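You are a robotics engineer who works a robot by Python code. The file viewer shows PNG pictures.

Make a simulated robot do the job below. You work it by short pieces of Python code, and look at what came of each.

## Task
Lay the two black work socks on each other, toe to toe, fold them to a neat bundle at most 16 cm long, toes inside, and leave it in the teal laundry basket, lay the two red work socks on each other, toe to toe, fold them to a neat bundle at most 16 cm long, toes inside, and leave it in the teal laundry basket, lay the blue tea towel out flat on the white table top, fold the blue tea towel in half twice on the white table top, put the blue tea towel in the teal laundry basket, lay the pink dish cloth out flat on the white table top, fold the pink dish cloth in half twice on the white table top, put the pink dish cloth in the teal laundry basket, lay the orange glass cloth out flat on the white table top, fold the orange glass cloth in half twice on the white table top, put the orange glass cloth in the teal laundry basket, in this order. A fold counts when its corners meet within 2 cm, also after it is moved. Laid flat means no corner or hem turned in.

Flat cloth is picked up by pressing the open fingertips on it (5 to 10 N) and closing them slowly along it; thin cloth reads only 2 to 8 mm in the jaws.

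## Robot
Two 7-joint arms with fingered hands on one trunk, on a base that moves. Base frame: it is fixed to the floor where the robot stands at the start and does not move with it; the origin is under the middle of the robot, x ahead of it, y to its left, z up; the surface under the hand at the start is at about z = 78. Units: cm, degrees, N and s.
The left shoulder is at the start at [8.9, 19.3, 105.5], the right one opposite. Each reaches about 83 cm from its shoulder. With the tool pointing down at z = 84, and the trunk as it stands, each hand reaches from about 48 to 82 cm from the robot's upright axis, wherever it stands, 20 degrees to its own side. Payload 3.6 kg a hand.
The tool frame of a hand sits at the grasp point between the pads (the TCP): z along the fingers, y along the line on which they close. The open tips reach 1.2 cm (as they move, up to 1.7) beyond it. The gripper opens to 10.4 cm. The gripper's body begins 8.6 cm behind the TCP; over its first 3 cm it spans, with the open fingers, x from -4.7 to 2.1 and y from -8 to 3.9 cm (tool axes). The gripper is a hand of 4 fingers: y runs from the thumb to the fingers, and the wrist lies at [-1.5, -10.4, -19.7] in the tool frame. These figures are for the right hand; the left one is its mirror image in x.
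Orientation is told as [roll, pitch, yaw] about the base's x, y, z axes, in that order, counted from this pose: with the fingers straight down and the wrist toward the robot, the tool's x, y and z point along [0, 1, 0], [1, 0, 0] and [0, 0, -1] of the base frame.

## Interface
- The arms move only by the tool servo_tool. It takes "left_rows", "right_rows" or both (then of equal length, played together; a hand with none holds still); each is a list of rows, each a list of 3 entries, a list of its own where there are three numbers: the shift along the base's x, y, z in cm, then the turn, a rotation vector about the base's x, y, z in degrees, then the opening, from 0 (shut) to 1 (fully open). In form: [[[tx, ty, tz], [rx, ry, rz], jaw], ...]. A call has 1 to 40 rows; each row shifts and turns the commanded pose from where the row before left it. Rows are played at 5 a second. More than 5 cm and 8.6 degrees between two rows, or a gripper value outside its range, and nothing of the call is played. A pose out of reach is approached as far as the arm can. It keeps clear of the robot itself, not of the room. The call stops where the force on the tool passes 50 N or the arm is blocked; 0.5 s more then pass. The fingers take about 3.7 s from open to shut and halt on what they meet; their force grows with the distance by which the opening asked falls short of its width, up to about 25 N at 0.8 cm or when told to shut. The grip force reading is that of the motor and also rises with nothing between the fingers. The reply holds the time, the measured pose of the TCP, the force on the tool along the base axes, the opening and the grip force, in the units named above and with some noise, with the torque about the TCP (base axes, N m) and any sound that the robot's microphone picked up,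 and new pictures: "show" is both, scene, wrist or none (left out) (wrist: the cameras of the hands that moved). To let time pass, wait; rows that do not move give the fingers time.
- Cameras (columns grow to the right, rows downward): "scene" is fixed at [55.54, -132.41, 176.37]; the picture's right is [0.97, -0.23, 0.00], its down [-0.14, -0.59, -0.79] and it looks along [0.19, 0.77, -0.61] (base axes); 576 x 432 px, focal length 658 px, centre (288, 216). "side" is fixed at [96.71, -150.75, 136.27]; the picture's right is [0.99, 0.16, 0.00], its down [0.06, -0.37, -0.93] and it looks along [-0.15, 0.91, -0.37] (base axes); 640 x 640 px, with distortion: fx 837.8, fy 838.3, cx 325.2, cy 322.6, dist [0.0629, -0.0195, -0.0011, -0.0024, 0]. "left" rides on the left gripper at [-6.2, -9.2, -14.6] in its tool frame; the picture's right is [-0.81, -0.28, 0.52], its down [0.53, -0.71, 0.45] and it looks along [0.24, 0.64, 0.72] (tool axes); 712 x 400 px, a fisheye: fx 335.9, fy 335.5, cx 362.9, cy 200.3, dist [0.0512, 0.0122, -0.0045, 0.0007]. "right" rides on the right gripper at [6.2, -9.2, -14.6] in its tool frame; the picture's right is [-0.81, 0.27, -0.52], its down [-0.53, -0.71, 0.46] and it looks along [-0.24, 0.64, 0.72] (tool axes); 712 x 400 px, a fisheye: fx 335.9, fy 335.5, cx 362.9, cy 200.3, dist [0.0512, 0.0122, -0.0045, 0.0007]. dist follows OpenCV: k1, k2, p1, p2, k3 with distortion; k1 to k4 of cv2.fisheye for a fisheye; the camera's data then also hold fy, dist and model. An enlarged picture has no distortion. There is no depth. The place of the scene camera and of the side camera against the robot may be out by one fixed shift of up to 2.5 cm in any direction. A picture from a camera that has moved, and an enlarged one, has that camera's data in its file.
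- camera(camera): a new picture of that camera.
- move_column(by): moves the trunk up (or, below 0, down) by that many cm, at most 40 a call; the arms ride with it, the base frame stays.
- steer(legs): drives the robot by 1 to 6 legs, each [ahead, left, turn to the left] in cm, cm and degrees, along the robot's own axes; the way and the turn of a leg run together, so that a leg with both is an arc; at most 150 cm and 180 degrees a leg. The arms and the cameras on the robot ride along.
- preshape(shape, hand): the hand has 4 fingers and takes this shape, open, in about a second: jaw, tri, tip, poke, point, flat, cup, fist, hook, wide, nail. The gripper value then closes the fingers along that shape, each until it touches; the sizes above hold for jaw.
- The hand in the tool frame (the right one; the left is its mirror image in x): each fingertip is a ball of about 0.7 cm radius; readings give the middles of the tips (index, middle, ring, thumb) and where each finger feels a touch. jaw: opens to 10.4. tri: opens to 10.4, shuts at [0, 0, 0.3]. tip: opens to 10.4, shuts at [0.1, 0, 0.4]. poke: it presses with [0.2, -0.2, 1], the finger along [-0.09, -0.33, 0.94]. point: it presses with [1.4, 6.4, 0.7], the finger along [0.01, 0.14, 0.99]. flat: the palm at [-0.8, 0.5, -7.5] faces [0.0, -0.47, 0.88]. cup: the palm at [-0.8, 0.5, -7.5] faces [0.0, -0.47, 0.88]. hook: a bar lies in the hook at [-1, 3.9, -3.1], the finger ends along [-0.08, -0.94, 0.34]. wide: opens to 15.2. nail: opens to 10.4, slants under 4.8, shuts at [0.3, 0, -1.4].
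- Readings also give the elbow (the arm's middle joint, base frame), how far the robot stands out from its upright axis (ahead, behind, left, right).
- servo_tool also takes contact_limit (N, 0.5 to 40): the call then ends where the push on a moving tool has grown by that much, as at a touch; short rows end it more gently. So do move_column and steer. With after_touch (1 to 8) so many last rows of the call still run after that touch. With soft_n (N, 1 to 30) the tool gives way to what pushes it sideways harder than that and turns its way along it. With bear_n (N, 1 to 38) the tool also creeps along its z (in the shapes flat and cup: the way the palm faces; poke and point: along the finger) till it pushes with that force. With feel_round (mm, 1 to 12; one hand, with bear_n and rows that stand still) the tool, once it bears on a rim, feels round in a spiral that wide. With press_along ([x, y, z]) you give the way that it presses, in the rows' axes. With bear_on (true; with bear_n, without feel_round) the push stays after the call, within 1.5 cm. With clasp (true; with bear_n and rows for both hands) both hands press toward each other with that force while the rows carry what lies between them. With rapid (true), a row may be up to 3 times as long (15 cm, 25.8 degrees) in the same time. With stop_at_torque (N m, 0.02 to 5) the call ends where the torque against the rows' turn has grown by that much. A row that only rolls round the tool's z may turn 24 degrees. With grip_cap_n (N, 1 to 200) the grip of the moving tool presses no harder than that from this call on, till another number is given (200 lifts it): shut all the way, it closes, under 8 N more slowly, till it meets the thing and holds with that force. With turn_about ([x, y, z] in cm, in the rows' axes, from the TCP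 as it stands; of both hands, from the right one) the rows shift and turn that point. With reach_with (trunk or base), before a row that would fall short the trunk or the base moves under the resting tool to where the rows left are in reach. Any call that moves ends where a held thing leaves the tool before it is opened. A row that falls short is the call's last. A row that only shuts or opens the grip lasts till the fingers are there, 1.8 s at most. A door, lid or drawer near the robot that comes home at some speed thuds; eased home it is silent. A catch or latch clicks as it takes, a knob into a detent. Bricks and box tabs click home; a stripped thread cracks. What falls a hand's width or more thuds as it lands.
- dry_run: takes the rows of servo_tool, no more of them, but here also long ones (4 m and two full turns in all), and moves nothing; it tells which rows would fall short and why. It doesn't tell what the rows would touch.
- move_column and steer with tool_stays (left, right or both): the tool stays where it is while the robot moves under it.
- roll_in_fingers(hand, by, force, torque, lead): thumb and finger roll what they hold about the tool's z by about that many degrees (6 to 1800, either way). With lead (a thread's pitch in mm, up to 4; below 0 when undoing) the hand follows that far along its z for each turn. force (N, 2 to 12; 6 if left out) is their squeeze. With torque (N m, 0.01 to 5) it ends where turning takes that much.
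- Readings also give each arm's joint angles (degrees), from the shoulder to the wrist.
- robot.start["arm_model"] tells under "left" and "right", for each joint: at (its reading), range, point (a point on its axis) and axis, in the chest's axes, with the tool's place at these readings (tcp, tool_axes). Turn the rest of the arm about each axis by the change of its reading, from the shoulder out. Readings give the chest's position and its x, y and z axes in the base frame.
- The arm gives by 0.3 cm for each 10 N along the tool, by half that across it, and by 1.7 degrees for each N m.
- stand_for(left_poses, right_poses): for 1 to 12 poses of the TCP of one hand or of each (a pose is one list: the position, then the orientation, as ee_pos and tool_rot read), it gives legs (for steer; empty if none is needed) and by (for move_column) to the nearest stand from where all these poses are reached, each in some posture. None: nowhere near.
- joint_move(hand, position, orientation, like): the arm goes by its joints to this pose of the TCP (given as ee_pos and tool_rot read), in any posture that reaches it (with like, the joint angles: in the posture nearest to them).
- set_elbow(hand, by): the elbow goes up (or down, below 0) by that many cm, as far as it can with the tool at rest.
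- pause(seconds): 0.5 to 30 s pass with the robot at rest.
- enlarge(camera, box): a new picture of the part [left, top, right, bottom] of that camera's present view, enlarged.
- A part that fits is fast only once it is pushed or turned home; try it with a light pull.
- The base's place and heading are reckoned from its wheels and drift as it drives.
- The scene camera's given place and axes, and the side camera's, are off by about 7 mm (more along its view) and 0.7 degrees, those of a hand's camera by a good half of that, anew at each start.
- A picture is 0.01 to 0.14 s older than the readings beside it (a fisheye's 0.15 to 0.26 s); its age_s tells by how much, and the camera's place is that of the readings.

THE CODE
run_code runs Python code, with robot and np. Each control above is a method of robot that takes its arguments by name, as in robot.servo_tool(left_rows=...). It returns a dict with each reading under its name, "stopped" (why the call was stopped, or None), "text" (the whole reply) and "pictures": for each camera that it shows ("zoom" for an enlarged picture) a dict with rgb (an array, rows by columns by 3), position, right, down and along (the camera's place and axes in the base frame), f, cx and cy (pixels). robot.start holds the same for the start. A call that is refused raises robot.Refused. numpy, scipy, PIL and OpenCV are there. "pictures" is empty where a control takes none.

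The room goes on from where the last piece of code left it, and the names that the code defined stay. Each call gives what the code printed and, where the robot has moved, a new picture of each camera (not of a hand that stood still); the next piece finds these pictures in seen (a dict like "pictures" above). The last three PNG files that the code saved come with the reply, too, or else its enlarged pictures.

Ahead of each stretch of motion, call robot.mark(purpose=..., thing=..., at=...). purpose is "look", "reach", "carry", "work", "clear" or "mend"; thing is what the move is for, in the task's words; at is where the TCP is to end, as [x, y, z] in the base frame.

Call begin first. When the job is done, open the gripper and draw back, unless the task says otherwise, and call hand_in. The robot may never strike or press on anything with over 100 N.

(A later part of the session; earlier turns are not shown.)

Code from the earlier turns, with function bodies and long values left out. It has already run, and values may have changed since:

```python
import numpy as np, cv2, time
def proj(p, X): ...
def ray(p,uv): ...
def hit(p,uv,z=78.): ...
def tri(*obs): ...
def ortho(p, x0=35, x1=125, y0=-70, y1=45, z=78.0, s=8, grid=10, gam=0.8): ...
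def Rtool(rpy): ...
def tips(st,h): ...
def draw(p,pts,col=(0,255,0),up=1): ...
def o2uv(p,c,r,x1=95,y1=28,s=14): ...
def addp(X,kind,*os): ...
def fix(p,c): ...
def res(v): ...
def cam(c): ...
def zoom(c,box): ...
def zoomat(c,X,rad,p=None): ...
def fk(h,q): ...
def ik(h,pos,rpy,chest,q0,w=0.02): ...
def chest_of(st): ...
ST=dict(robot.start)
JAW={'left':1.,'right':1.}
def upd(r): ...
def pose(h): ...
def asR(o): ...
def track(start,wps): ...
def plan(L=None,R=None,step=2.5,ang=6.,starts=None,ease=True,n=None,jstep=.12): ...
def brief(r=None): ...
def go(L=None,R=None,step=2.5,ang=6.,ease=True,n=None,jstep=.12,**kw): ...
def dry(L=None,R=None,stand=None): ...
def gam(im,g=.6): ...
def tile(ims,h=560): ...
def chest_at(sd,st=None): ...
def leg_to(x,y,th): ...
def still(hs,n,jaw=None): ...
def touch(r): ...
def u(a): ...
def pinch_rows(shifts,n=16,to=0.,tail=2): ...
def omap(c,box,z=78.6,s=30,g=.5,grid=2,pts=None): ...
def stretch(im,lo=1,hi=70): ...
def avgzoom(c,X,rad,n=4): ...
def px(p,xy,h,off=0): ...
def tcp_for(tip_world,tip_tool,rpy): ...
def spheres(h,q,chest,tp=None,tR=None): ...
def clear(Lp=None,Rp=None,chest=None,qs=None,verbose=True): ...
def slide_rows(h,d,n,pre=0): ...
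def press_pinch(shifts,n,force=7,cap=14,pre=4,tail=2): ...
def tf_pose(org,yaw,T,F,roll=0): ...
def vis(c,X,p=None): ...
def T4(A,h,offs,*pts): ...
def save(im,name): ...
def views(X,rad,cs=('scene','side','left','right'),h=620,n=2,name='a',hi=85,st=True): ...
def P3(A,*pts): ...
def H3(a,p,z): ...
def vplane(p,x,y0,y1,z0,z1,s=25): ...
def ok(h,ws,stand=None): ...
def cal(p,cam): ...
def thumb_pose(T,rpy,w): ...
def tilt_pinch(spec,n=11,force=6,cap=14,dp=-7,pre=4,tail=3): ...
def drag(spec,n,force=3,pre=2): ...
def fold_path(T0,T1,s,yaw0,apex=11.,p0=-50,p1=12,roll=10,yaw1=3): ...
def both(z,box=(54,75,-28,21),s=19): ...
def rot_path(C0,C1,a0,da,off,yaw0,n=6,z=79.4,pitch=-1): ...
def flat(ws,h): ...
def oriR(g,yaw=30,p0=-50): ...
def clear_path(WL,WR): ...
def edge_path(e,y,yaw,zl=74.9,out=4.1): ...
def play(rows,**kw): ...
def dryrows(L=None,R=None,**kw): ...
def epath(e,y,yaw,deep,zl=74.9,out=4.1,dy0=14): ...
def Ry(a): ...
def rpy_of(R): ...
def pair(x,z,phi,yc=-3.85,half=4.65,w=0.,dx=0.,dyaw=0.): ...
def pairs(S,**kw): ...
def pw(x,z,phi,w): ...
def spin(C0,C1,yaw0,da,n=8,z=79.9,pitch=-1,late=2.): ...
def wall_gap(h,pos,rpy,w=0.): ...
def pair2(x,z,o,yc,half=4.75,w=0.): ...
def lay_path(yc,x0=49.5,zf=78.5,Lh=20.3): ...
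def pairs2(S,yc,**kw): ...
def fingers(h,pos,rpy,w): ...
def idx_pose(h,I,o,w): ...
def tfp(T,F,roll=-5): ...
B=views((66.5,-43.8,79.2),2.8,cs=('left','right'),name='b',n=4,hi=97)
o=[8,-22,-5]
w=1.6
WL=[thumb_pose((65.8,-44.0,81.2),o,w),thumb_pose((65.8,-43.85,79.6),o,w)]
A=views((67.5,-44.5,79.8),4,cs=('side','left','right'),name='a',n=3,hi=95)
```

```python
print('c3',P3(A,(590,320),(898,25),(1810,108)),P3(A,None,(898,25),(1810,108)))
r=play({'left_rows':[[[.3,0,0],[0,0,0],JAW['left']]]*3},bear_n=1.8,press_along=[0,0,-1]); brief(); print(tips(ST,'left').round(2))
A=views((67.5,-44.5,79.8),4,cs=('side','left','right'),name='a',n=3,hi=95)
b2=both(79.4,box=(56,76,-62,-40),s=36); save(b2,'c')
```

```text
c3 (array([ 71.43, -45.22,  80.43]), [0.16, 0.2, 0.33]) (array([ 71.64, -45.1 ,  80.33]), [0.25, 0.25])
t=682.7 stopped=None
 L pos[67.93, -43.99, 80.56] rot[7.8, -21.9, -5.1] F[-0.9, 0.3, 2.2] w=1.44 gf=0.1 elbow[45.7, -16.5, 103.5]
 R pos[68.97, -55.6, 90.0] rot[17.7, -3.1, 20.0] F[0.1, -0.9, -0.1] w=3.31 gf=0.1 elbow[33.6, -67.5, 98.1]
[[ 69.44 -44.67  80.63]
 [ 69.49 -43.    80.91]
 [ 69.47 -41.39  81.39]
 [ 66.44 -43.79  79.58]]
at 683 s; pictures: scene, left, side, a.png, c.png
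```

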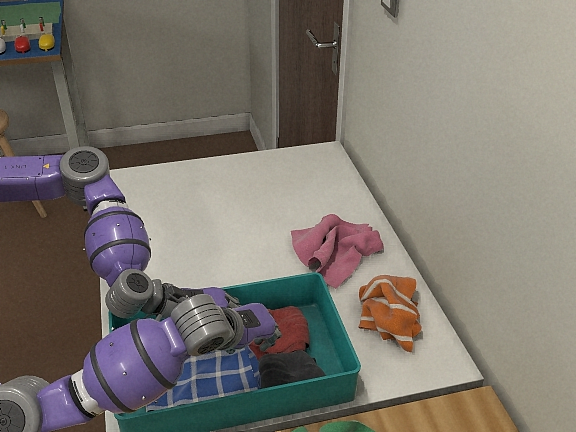

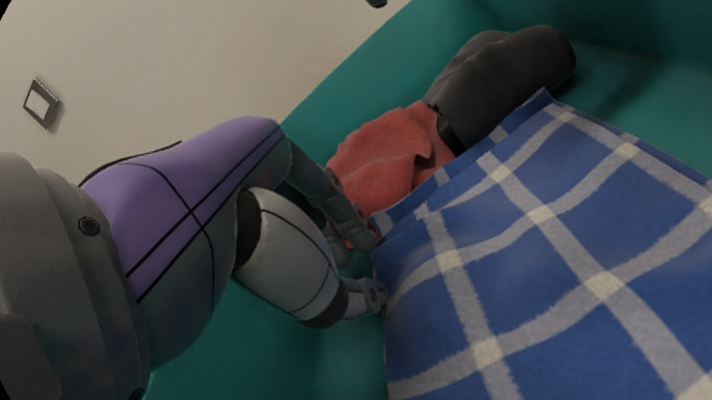

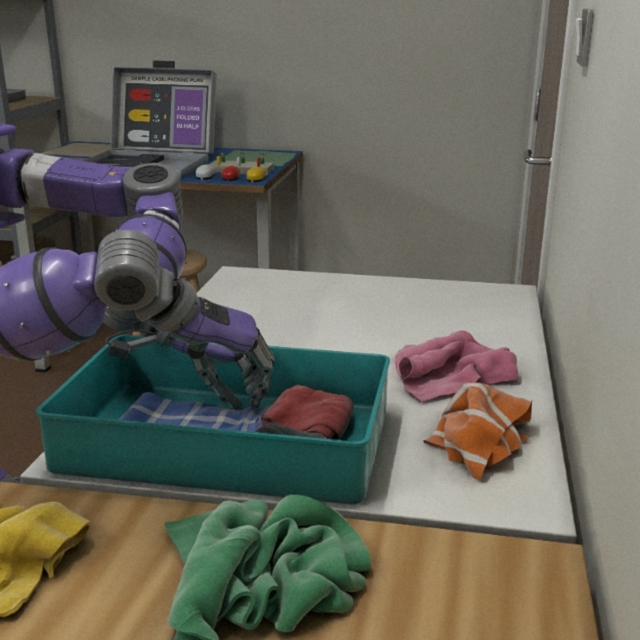

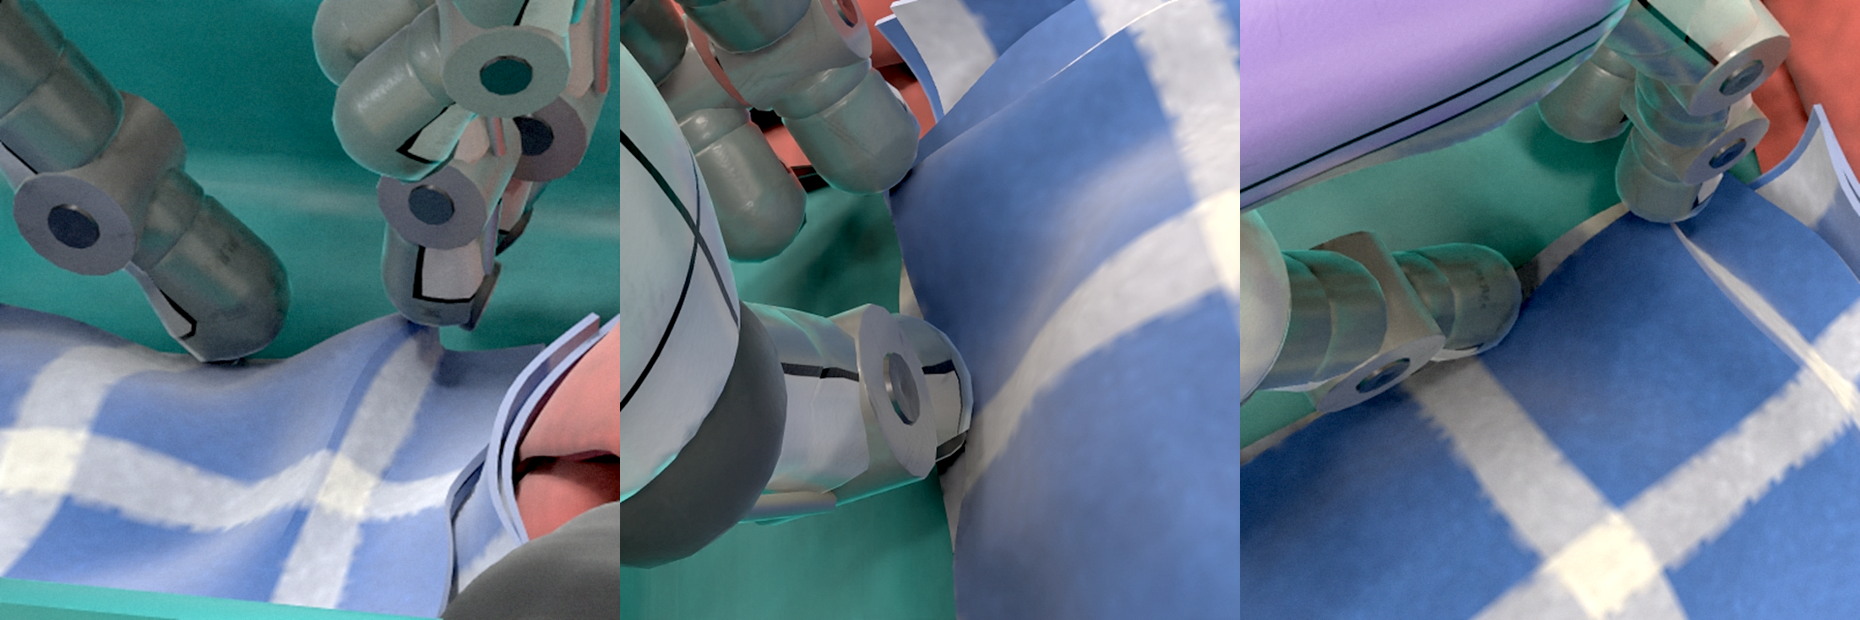

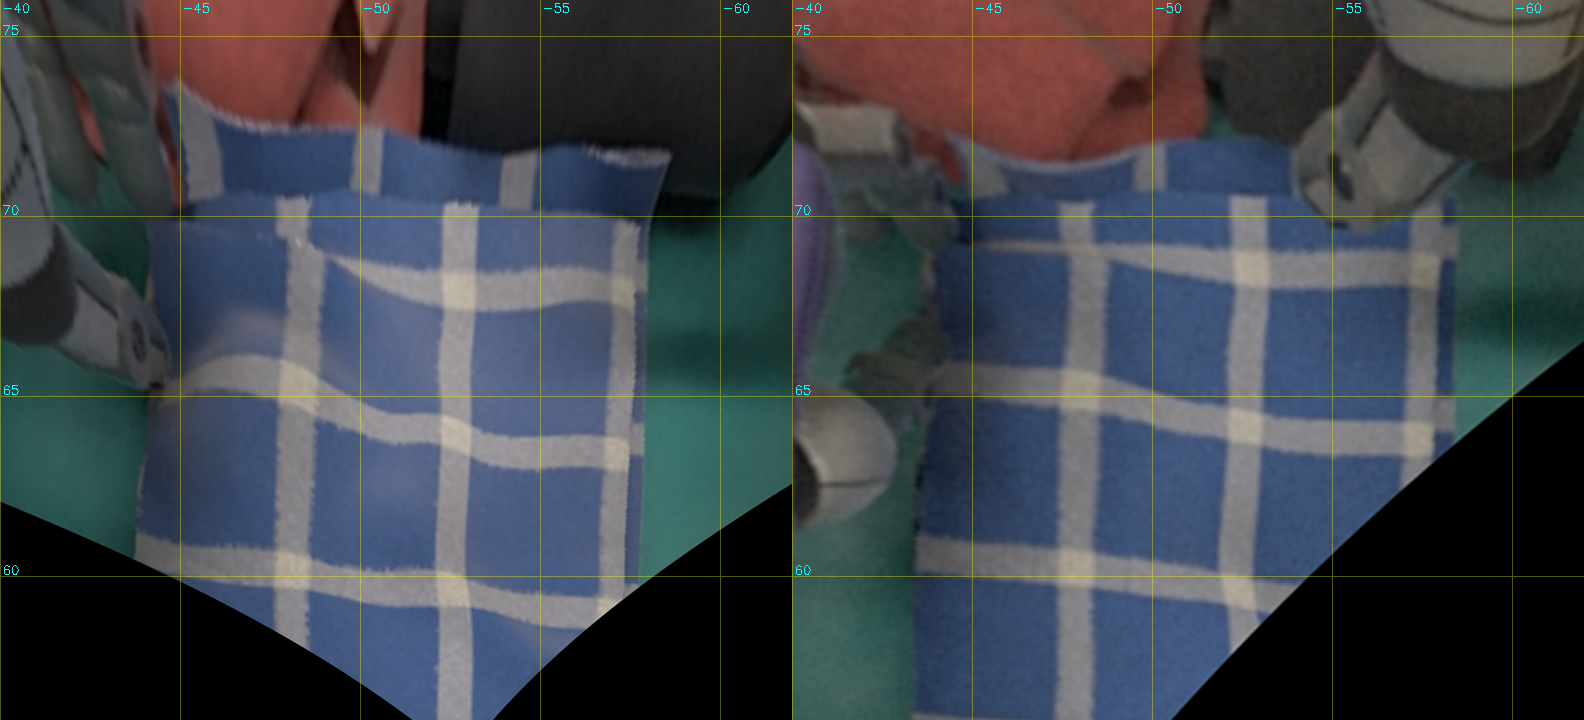

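```python
r=play({'left_rows':[[[.27,-.03,0],[0,0,0],JAW['left']]]*4},bear_n=1.8,press_along=[0,0,-1]); brief(); print(tips(ST,'left').round(2))
A=views((68.5,-44.5,79.8),4,cs=('side','left','right'),name='a',n=3,hi=95)
A2=views((55,-48,80),9,cs=('side',),name='b',n=3,hi=90)
b2=both(79.4,box=(56,76,-62,-40),s=36); save(b2,'c')
```

```text
t=684.0 stopped=None
 L pos[69.1, -44.07, 80.45] rot[7.8, -21.9, -5.0] F[-0.8, 0.6, 2.1] w=1.39 gf=0.1 elbow[45.7, -16.8, 103.3]
 R pos[68.97, -55.6, 90.01] rot[17.7, -3.1, 20.0] F[0.4, -0.8, -0.3] w=3.31 gf=0.1 elbow[33.6, -67.5, 98.1]
[[ 70.61 -44.75  80.52]
 [ 70.66 -43.08  80.8 ]
 [ 70.64 -41.47  81.28]
 [ 67.9  -43.96  79.58]]
at 684 s; pictures: scene, left, side, a.png, b.png, c.png
```

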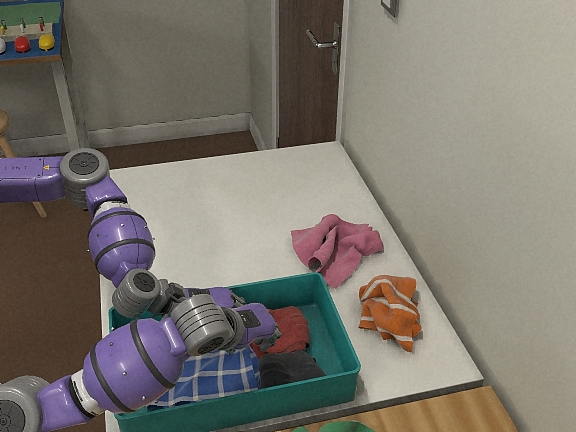

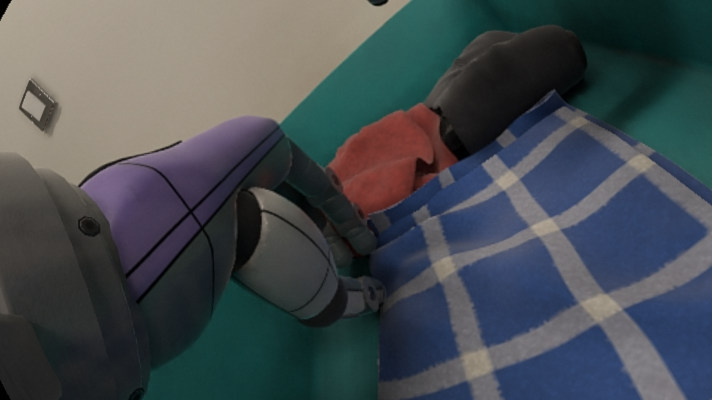

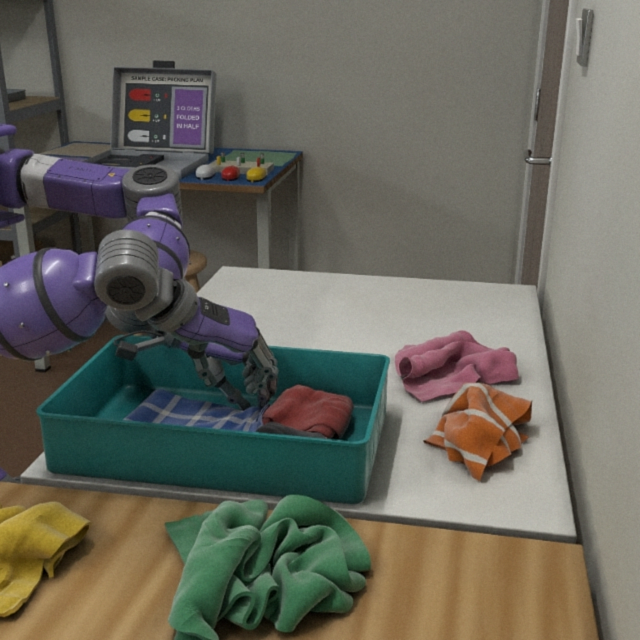

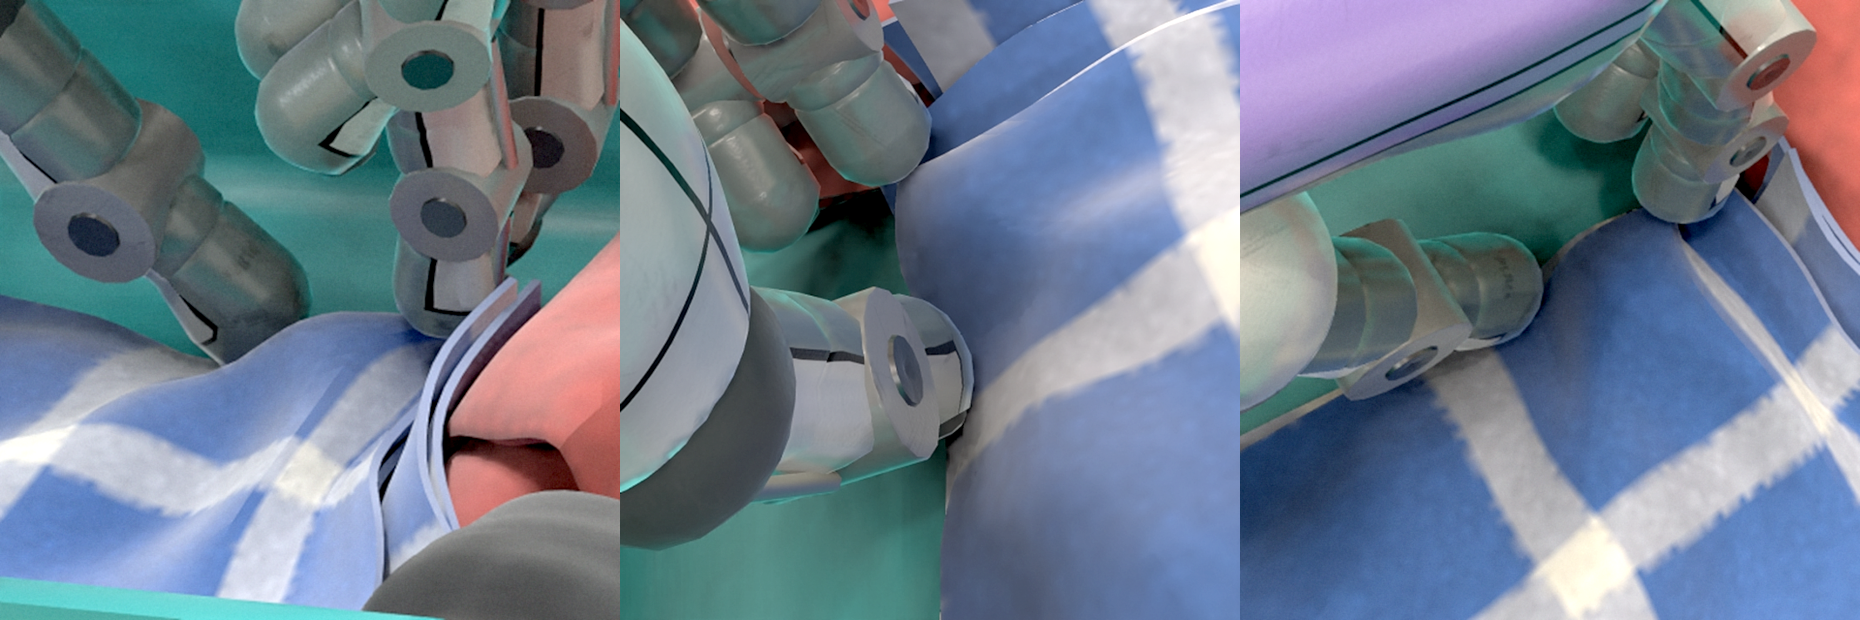

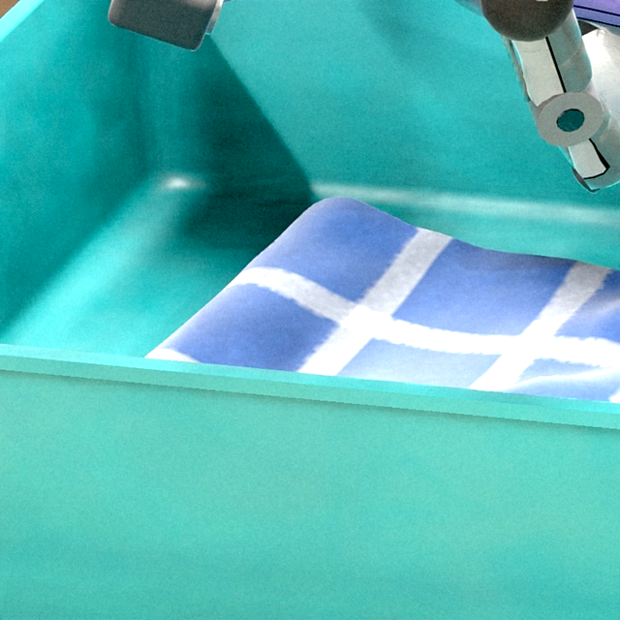

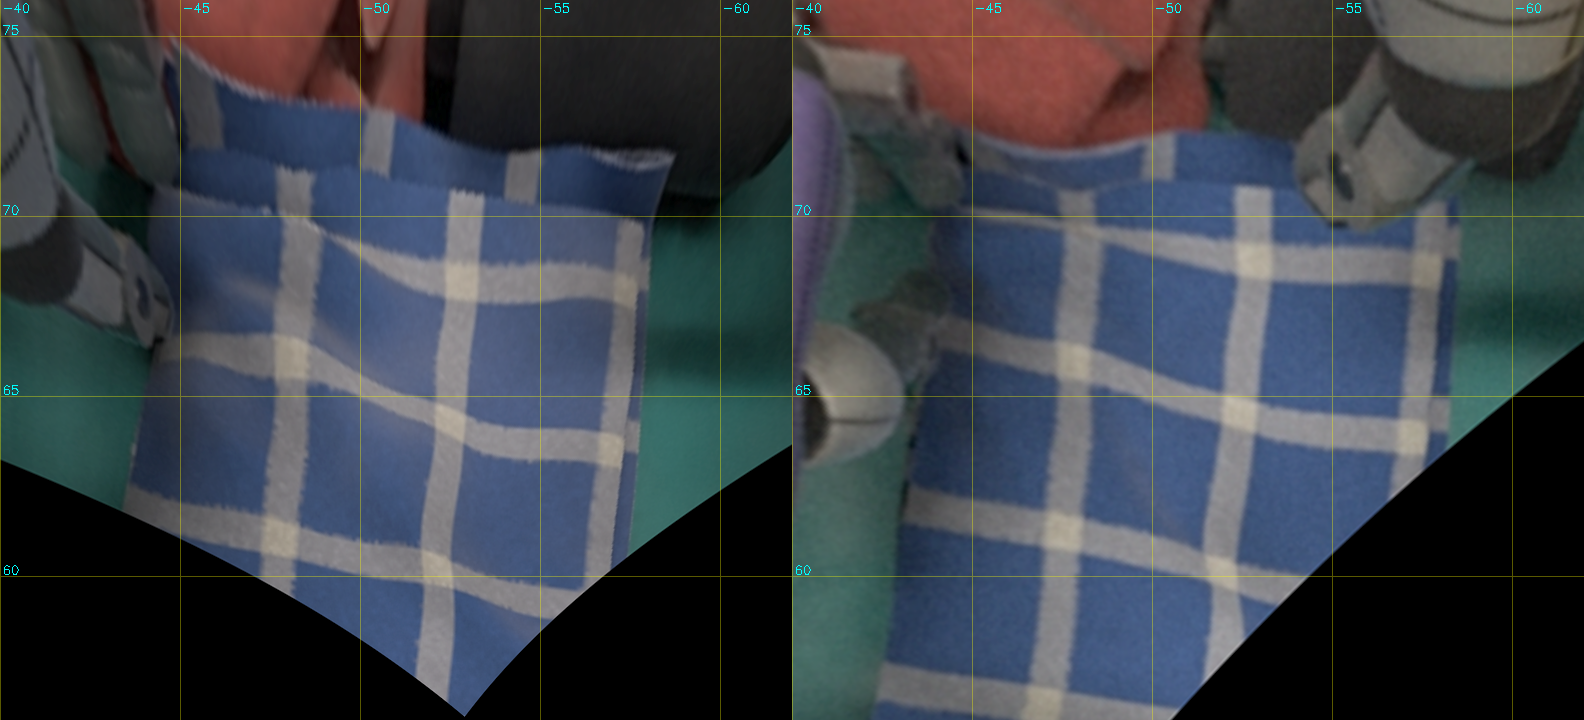

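```python
robot.mark(purpose='clear',thing='blue tea towel',at=[66,-45,89])
WL=[((68.9,-44.0,82.),None,None),((67.,-44.,85.5),[4,-16,-8],.3),((65.,-44.5,89.),[0,-10,-10],.4)]
print([wall_gap('left',p[0],p[1] or o,2) for p in WL]); clear_path(WL,[(ST['right_ee_pos'],None)]*3)
r=go(WL,None,step=1.2,ang=4.)
A=views((70.5,-44.6,80.3),2.6,cs=('side','left','right'),name='a',n=5,hi=97)
b2=both(79.4,box=(50,78,-62,-40),s=36); save(b2,'c')
```

```text
[(1.7, 'ringpip', 'y1'), (1.9, 'ringtip', 'y1'), (3.1, 'ringtip', 'y1')]
(6.8, 'knuckle', 'fingers') (6.5, 'fingers', 'fingers') (6.2, 'cam', 'cam') 
t=686.7 stopped=None
 L pos[64.98, -44.54, 88.99] rot[0.3, -10.0, -10.3] F[0.0, 0.4, -0.3] w=3.98 gf=0.2 elbow[45.6, -12.5, 108.1]
 R pos[68.99, -55.6, 89.99] rot[17.7, -3.1, 20.0] F[0.3, -0.8, -0.3] w=3.31 gf=0.1 elbow[33.6, -67.5, 98.0]
at 687 s; pictures: scene, left, side, a.png, c.png
```

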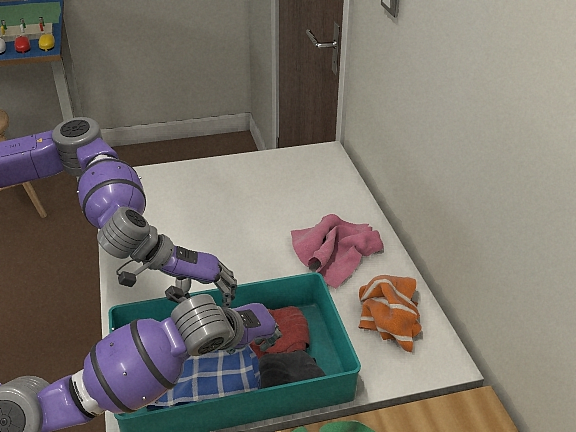

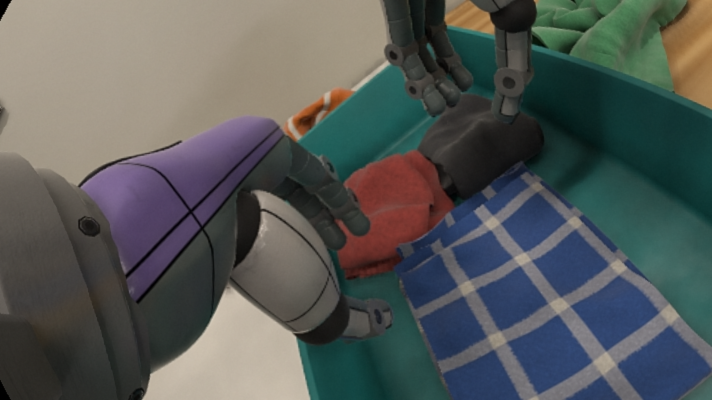

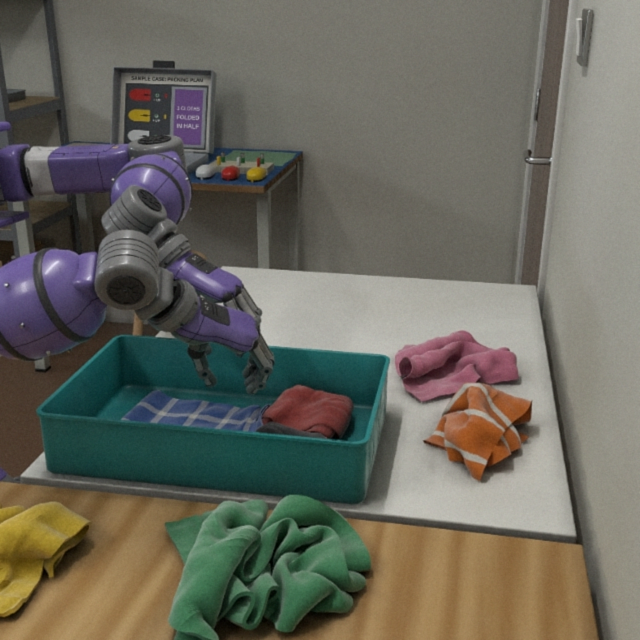

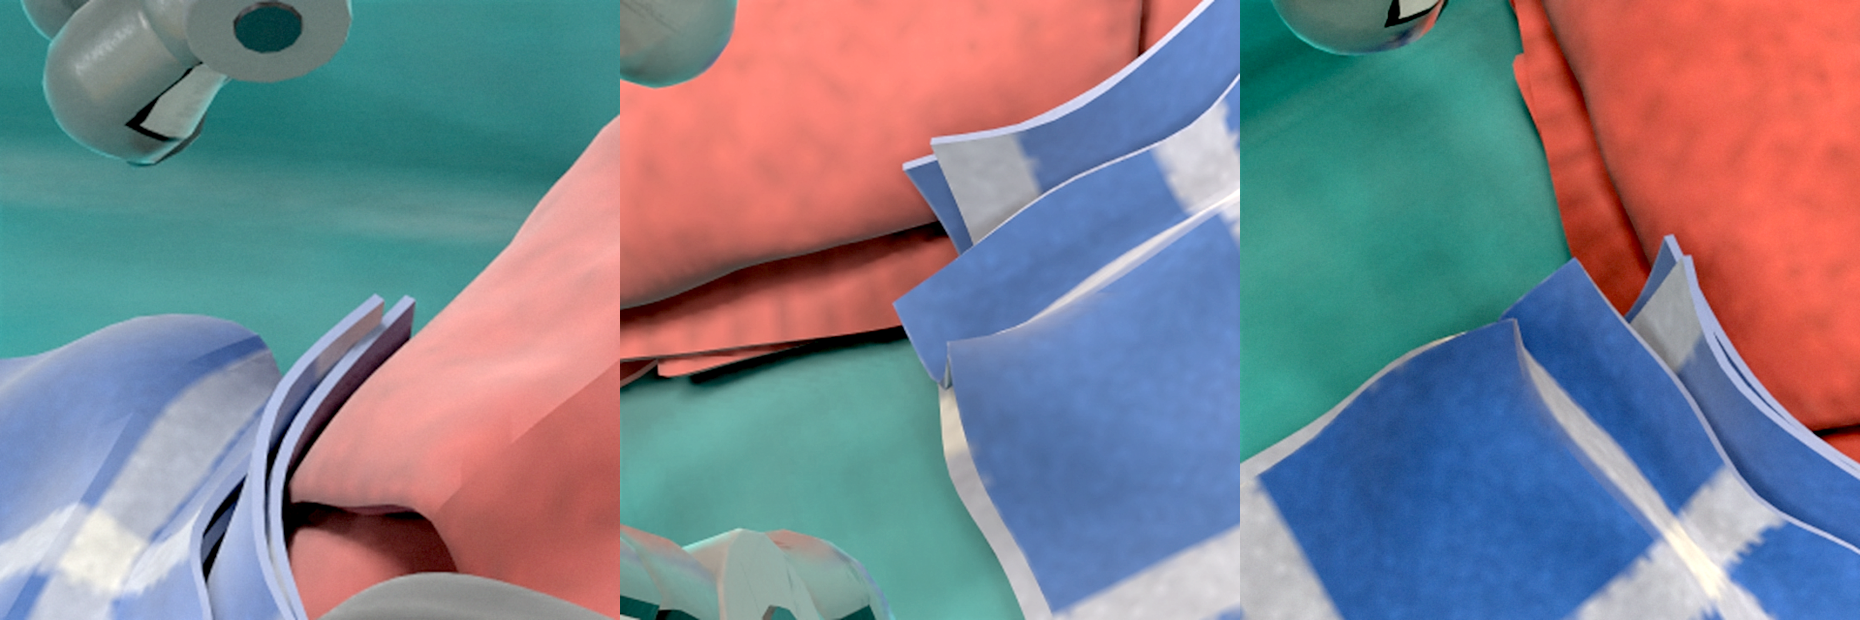

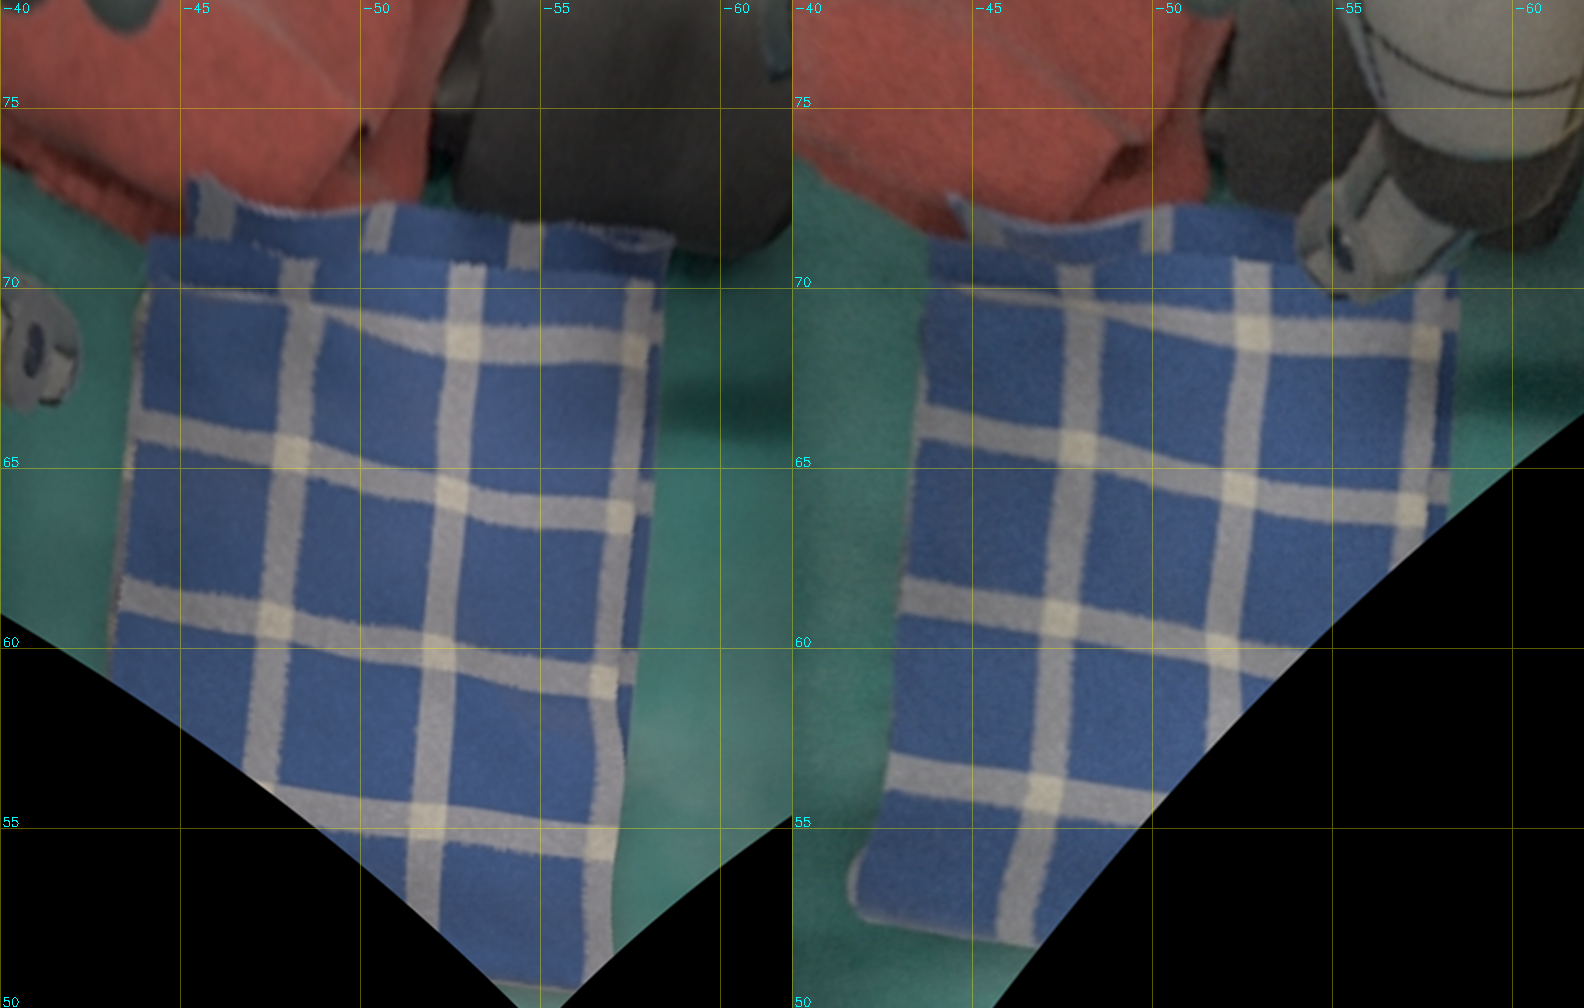

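```python
c1=P3(A,None,(894,303),(1575,258)); c3=P3(A,(379,297),(932,141),(1688,257)); c4=P3(A,(411,297),(904,166),(1670,236))
c3b=P3(A,None,(932,141),(1688,257)); c4b=P3(A,None,(904,166),(1670,236))
print(c1,c3,c4,c3b,c4b); print([round(float(np.linalg.norm(c1[0]-c[0])),2) for c in (c3,c4,c3b,c4b)])
print('crest',P3(A,None,(948,344),(1516,321)))
```

```text
(array([ 71.17, -44.15,  79.84]), [0.11, 0.11]) (array([ 71.52, -45.81,  81.18]), [0.06, 0.1, 0.15]) (array([ 71.71, -45.32,  80.95]), [0.06, 0.11, 0.15]) (array([ 71.35, -45.88,  81.46]), [0.11, 0.11]) (array([ 71.52, -45.4 ,  81.24]), [0.11, 0.11])
[2.16, 1.7, 2.38, 1.91]
crest (array([ 69.91, -44.54,  80.15]), [0.09, 0.09])
at 687 s; pictures: none, as the robot has not moved
```

```python
o=[5,-1,25]
WR=[((64,-54,86.5),[12,-2,23],.15),((59.5,-50.6,82.),o,0.),((59.5,-50.4,80.3),o,0.)]
E=((57.2,-50.4,80.),o,0.)
clear_path([(ST['left_ee_pos'],None)]*4,WR+[E]); print([wall_gap('right',p[0],p[1],0) for p in WR+[E]]); print(dryrows(None,WR+[E],step=1.5))
o2=[-4,-1,-18]
WL=[((62,-47,85),[-2,-5,-14],.15),((59.5,-49.6,82.),o2,0.),((59.5,-49.8,80.3),o2,0.),((57.2,-49.8,80.),o2,0.)]
clear_path(WL,[(ST['right_ee_pos'],None)]*4); print([wall_gap('left',p[0],p[1],0) for p in WL]); print(dryrows(WL,None,step=1.5))
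```

```text
(1.2, 'cam', 'cam') (0.5, 'cam', 'cam') (0.6, 'cam', 'wrist') (1.2, 'cam', 'wrist') 
[(6.2, 'ringpip', 'y0'), (7.0, 'flange', 'y0'), (5.8, 'flange', 'y0'), (4.3, 'flange', 'x0')]
N=14 every row is in reach
(6.5, 'fingers', 'fingers') (4.6, 'knuckle', 'thumbtip') (4.4, 'knuckle', 'thumbtip') (5.9, 'knuckle', 'thumbtip') 
[(4.8, 'ringpip', 'y1'), (6.0, 'palm', 'y1'), (5.3, 'flange', 'y1'), (4.0, 'flange', 'x0')]
N=12 every row is in reach
at 687 s; pictures: scene, side
```

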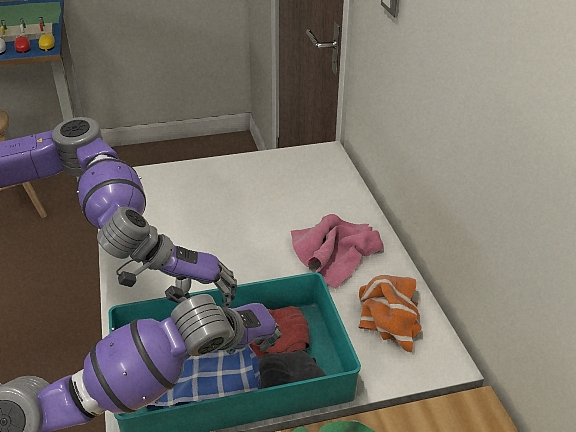

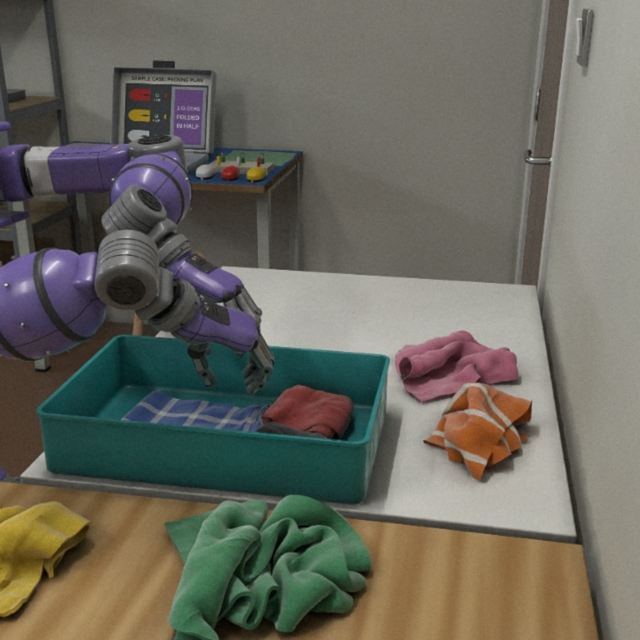

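```python
robot.mark(purpose='mend',thing='blue tea towel',at=[57,-49.4,80])
o2=[-2,-1,-16]
WL=[((62,-47,85),[-2,-5,-14],.15),((59.7,-49.2,82.),o2,0.),((59.5,-49.4,80.15),o2,0.)]
r=go(WL,None,step=1.5,jstep=.06)
r=drag({'left':(-2.5,0)},6,force=2.5,pre=3); print(tips(ST,'left').round(2))
A=views((69.5,-44.6,80.),3,cs=('side','left','right'),name='a',n=4,hi=97)
b2=both(79.4,box=(50,78,-62,-40),s=36); save(b2,'c')
```

```text
t=689.2 stopped=None
 L pos[59.58, -49.37, 80.09] rot[-2.0, -1.3, -15.9] F[-0.1, 0.1, -0.1] w=0.0 gf=2.5 elbow[45.7, -16.0, 103.9]
 R pos[69.0, -55.6, 89.99] rot[17.7, -3.1, 20.0] F[0.4, -1.0, 0.2] w=3.31 gf=0.1 elbow[33.6, -67.5, 98.1]
t=691.6 stopped=None
 L pos[57.07, -49.37, 79.8] rot[-2.0, -1.4, -15.9] F[0.6, -0.2, 2.8] w=0.0 gf=8.1 elbow[45.7, -15.7, 103.6]
 R pos[68.99, -55.6, 89.99] rot[17.7, -3.1, 20.0] F[0.2, -1.0, 0.0] w=3.31 gf=0.0 elbow[33.6, -67.5, 98.1]
[[ 57.18 -50.12  79.42]
 [ 57.46 -48.32  79.48]
 [ 57.82 -46.67  79.74]
 [ 56.71 -49.22  79.54]]
at 692 s; pictures: scene, left, side, a.png, c.png
```

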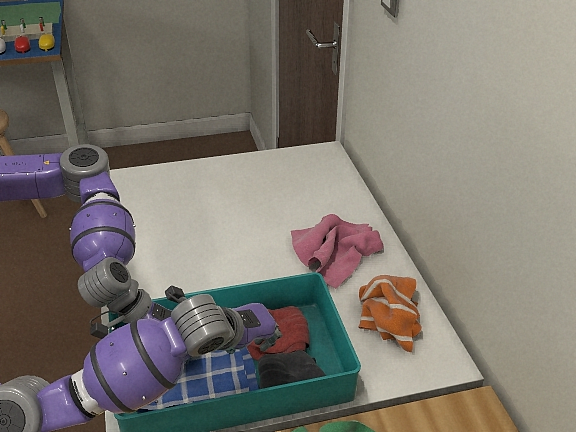

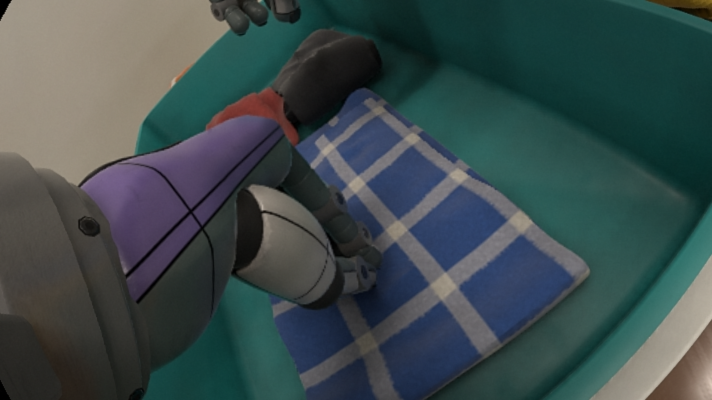

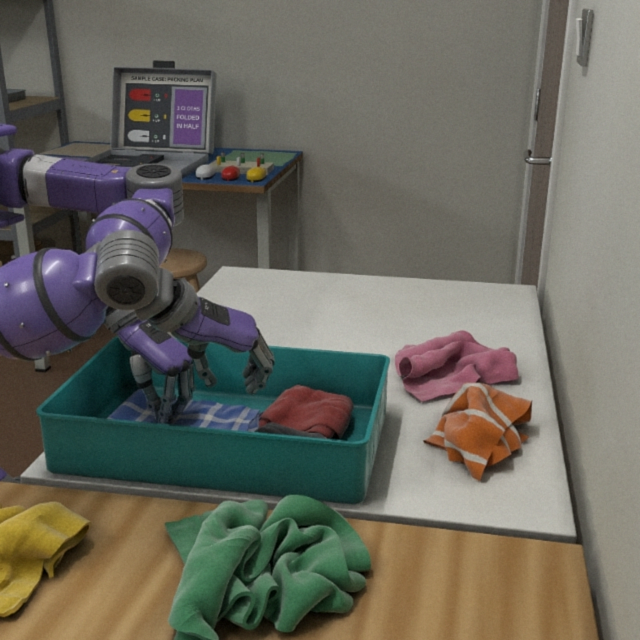

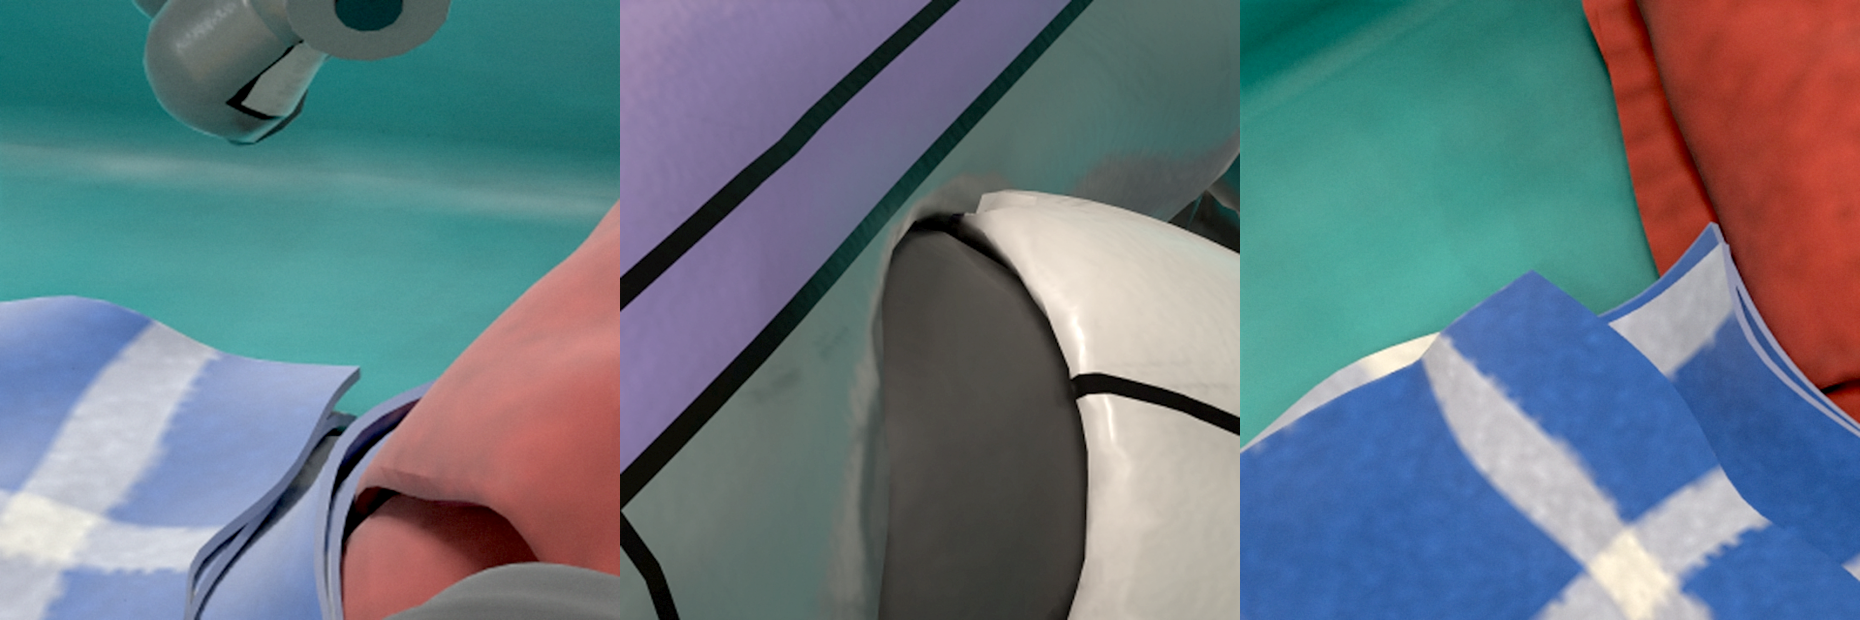

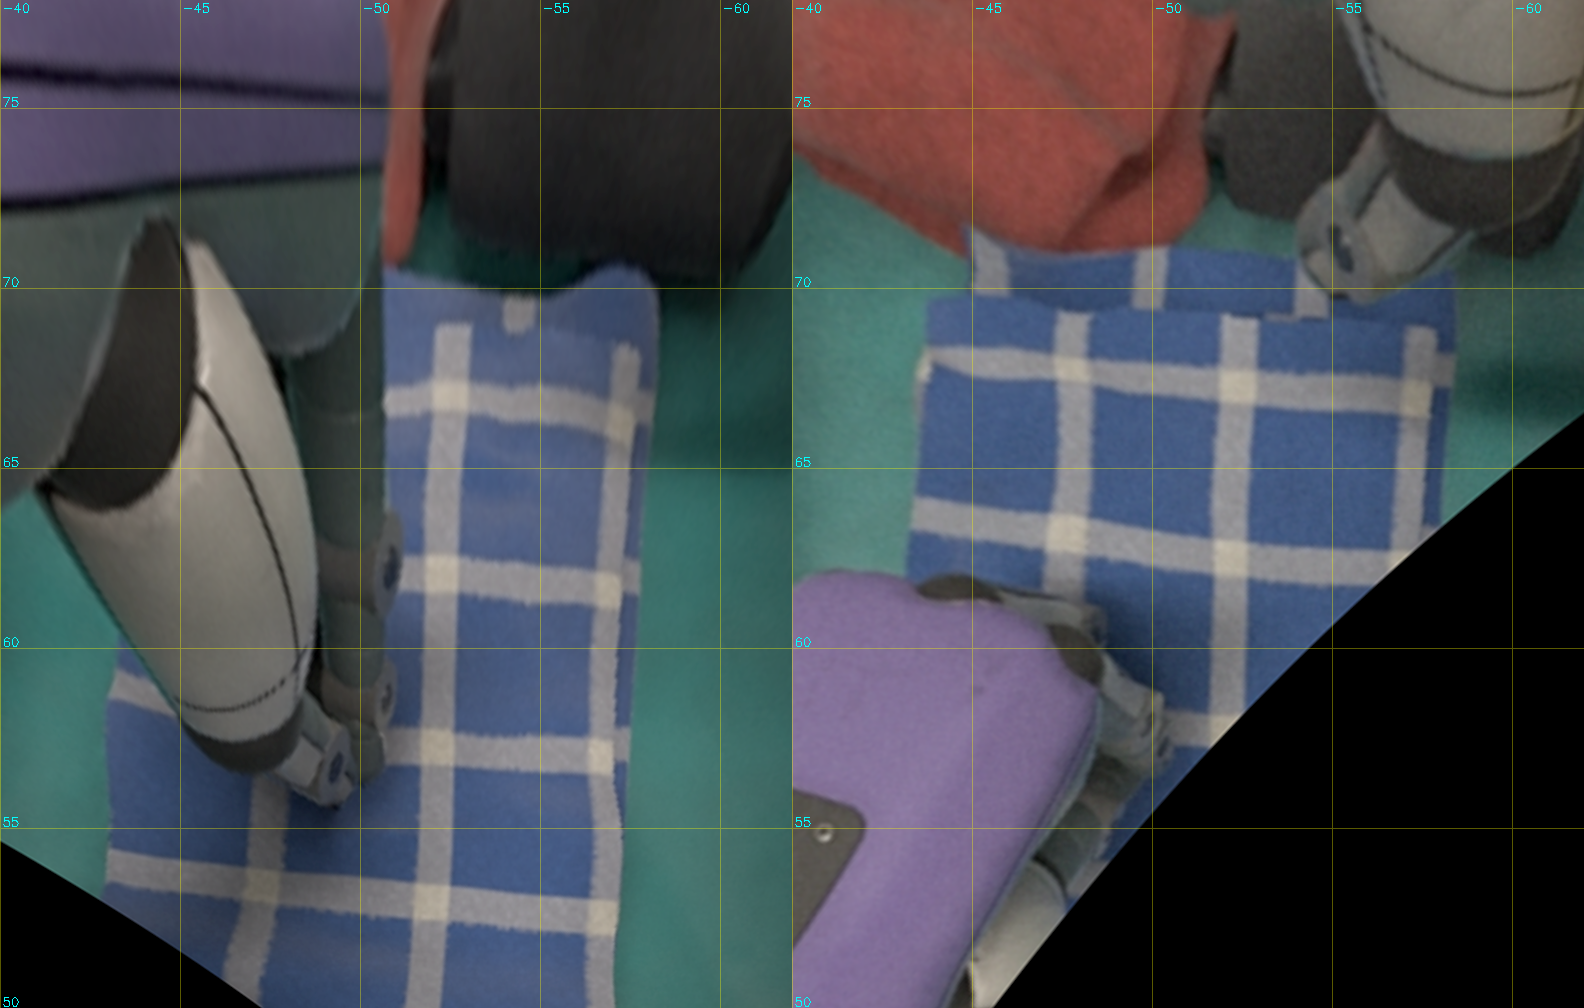

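```python
WL=[((57.2,-49.3,82.),None,None),((60.,-46.5,85.5),[0,-4,-10],.25),((63.5,-44.,88.),[3,-6,-5],.35)]
clear_path(WL,[(ST['right_ee_pos'],None)]*3)
r=go(WL,None,step=1.5,ang=4.)
A=views((70.,-44.6,79.6),2.6,cs=('side','left','right'),name='a',n=5,hi=97)
b2=both(79.3,box=(50,78,-62,-40),s=36); save(b2,'c')
```

```text
(5.2, 'knuckle', 'thumbtip') (5.9, 'cam', 'bulb') (5.0, 'cam', 'cam') 
t=694.2 stopped=None
 L pos[63.46, -44.03, 87.92] rot[2.8, -5.6, -5.0] F[-0.1, 0.2, -0.1] w=3.29 gf=0.0 elbow[45.7, -14.1, 108.0]
 R pos[69.0, -55.61, 89.99] rot[17.7, -3.1, 20.0] F[0.7, -0.9, -0.1] w=3.31 gf=0.1 elbow[33.6, -67.5, 98.0]
at 694 s; pictures: scene, left, side, a.png, c.png
```

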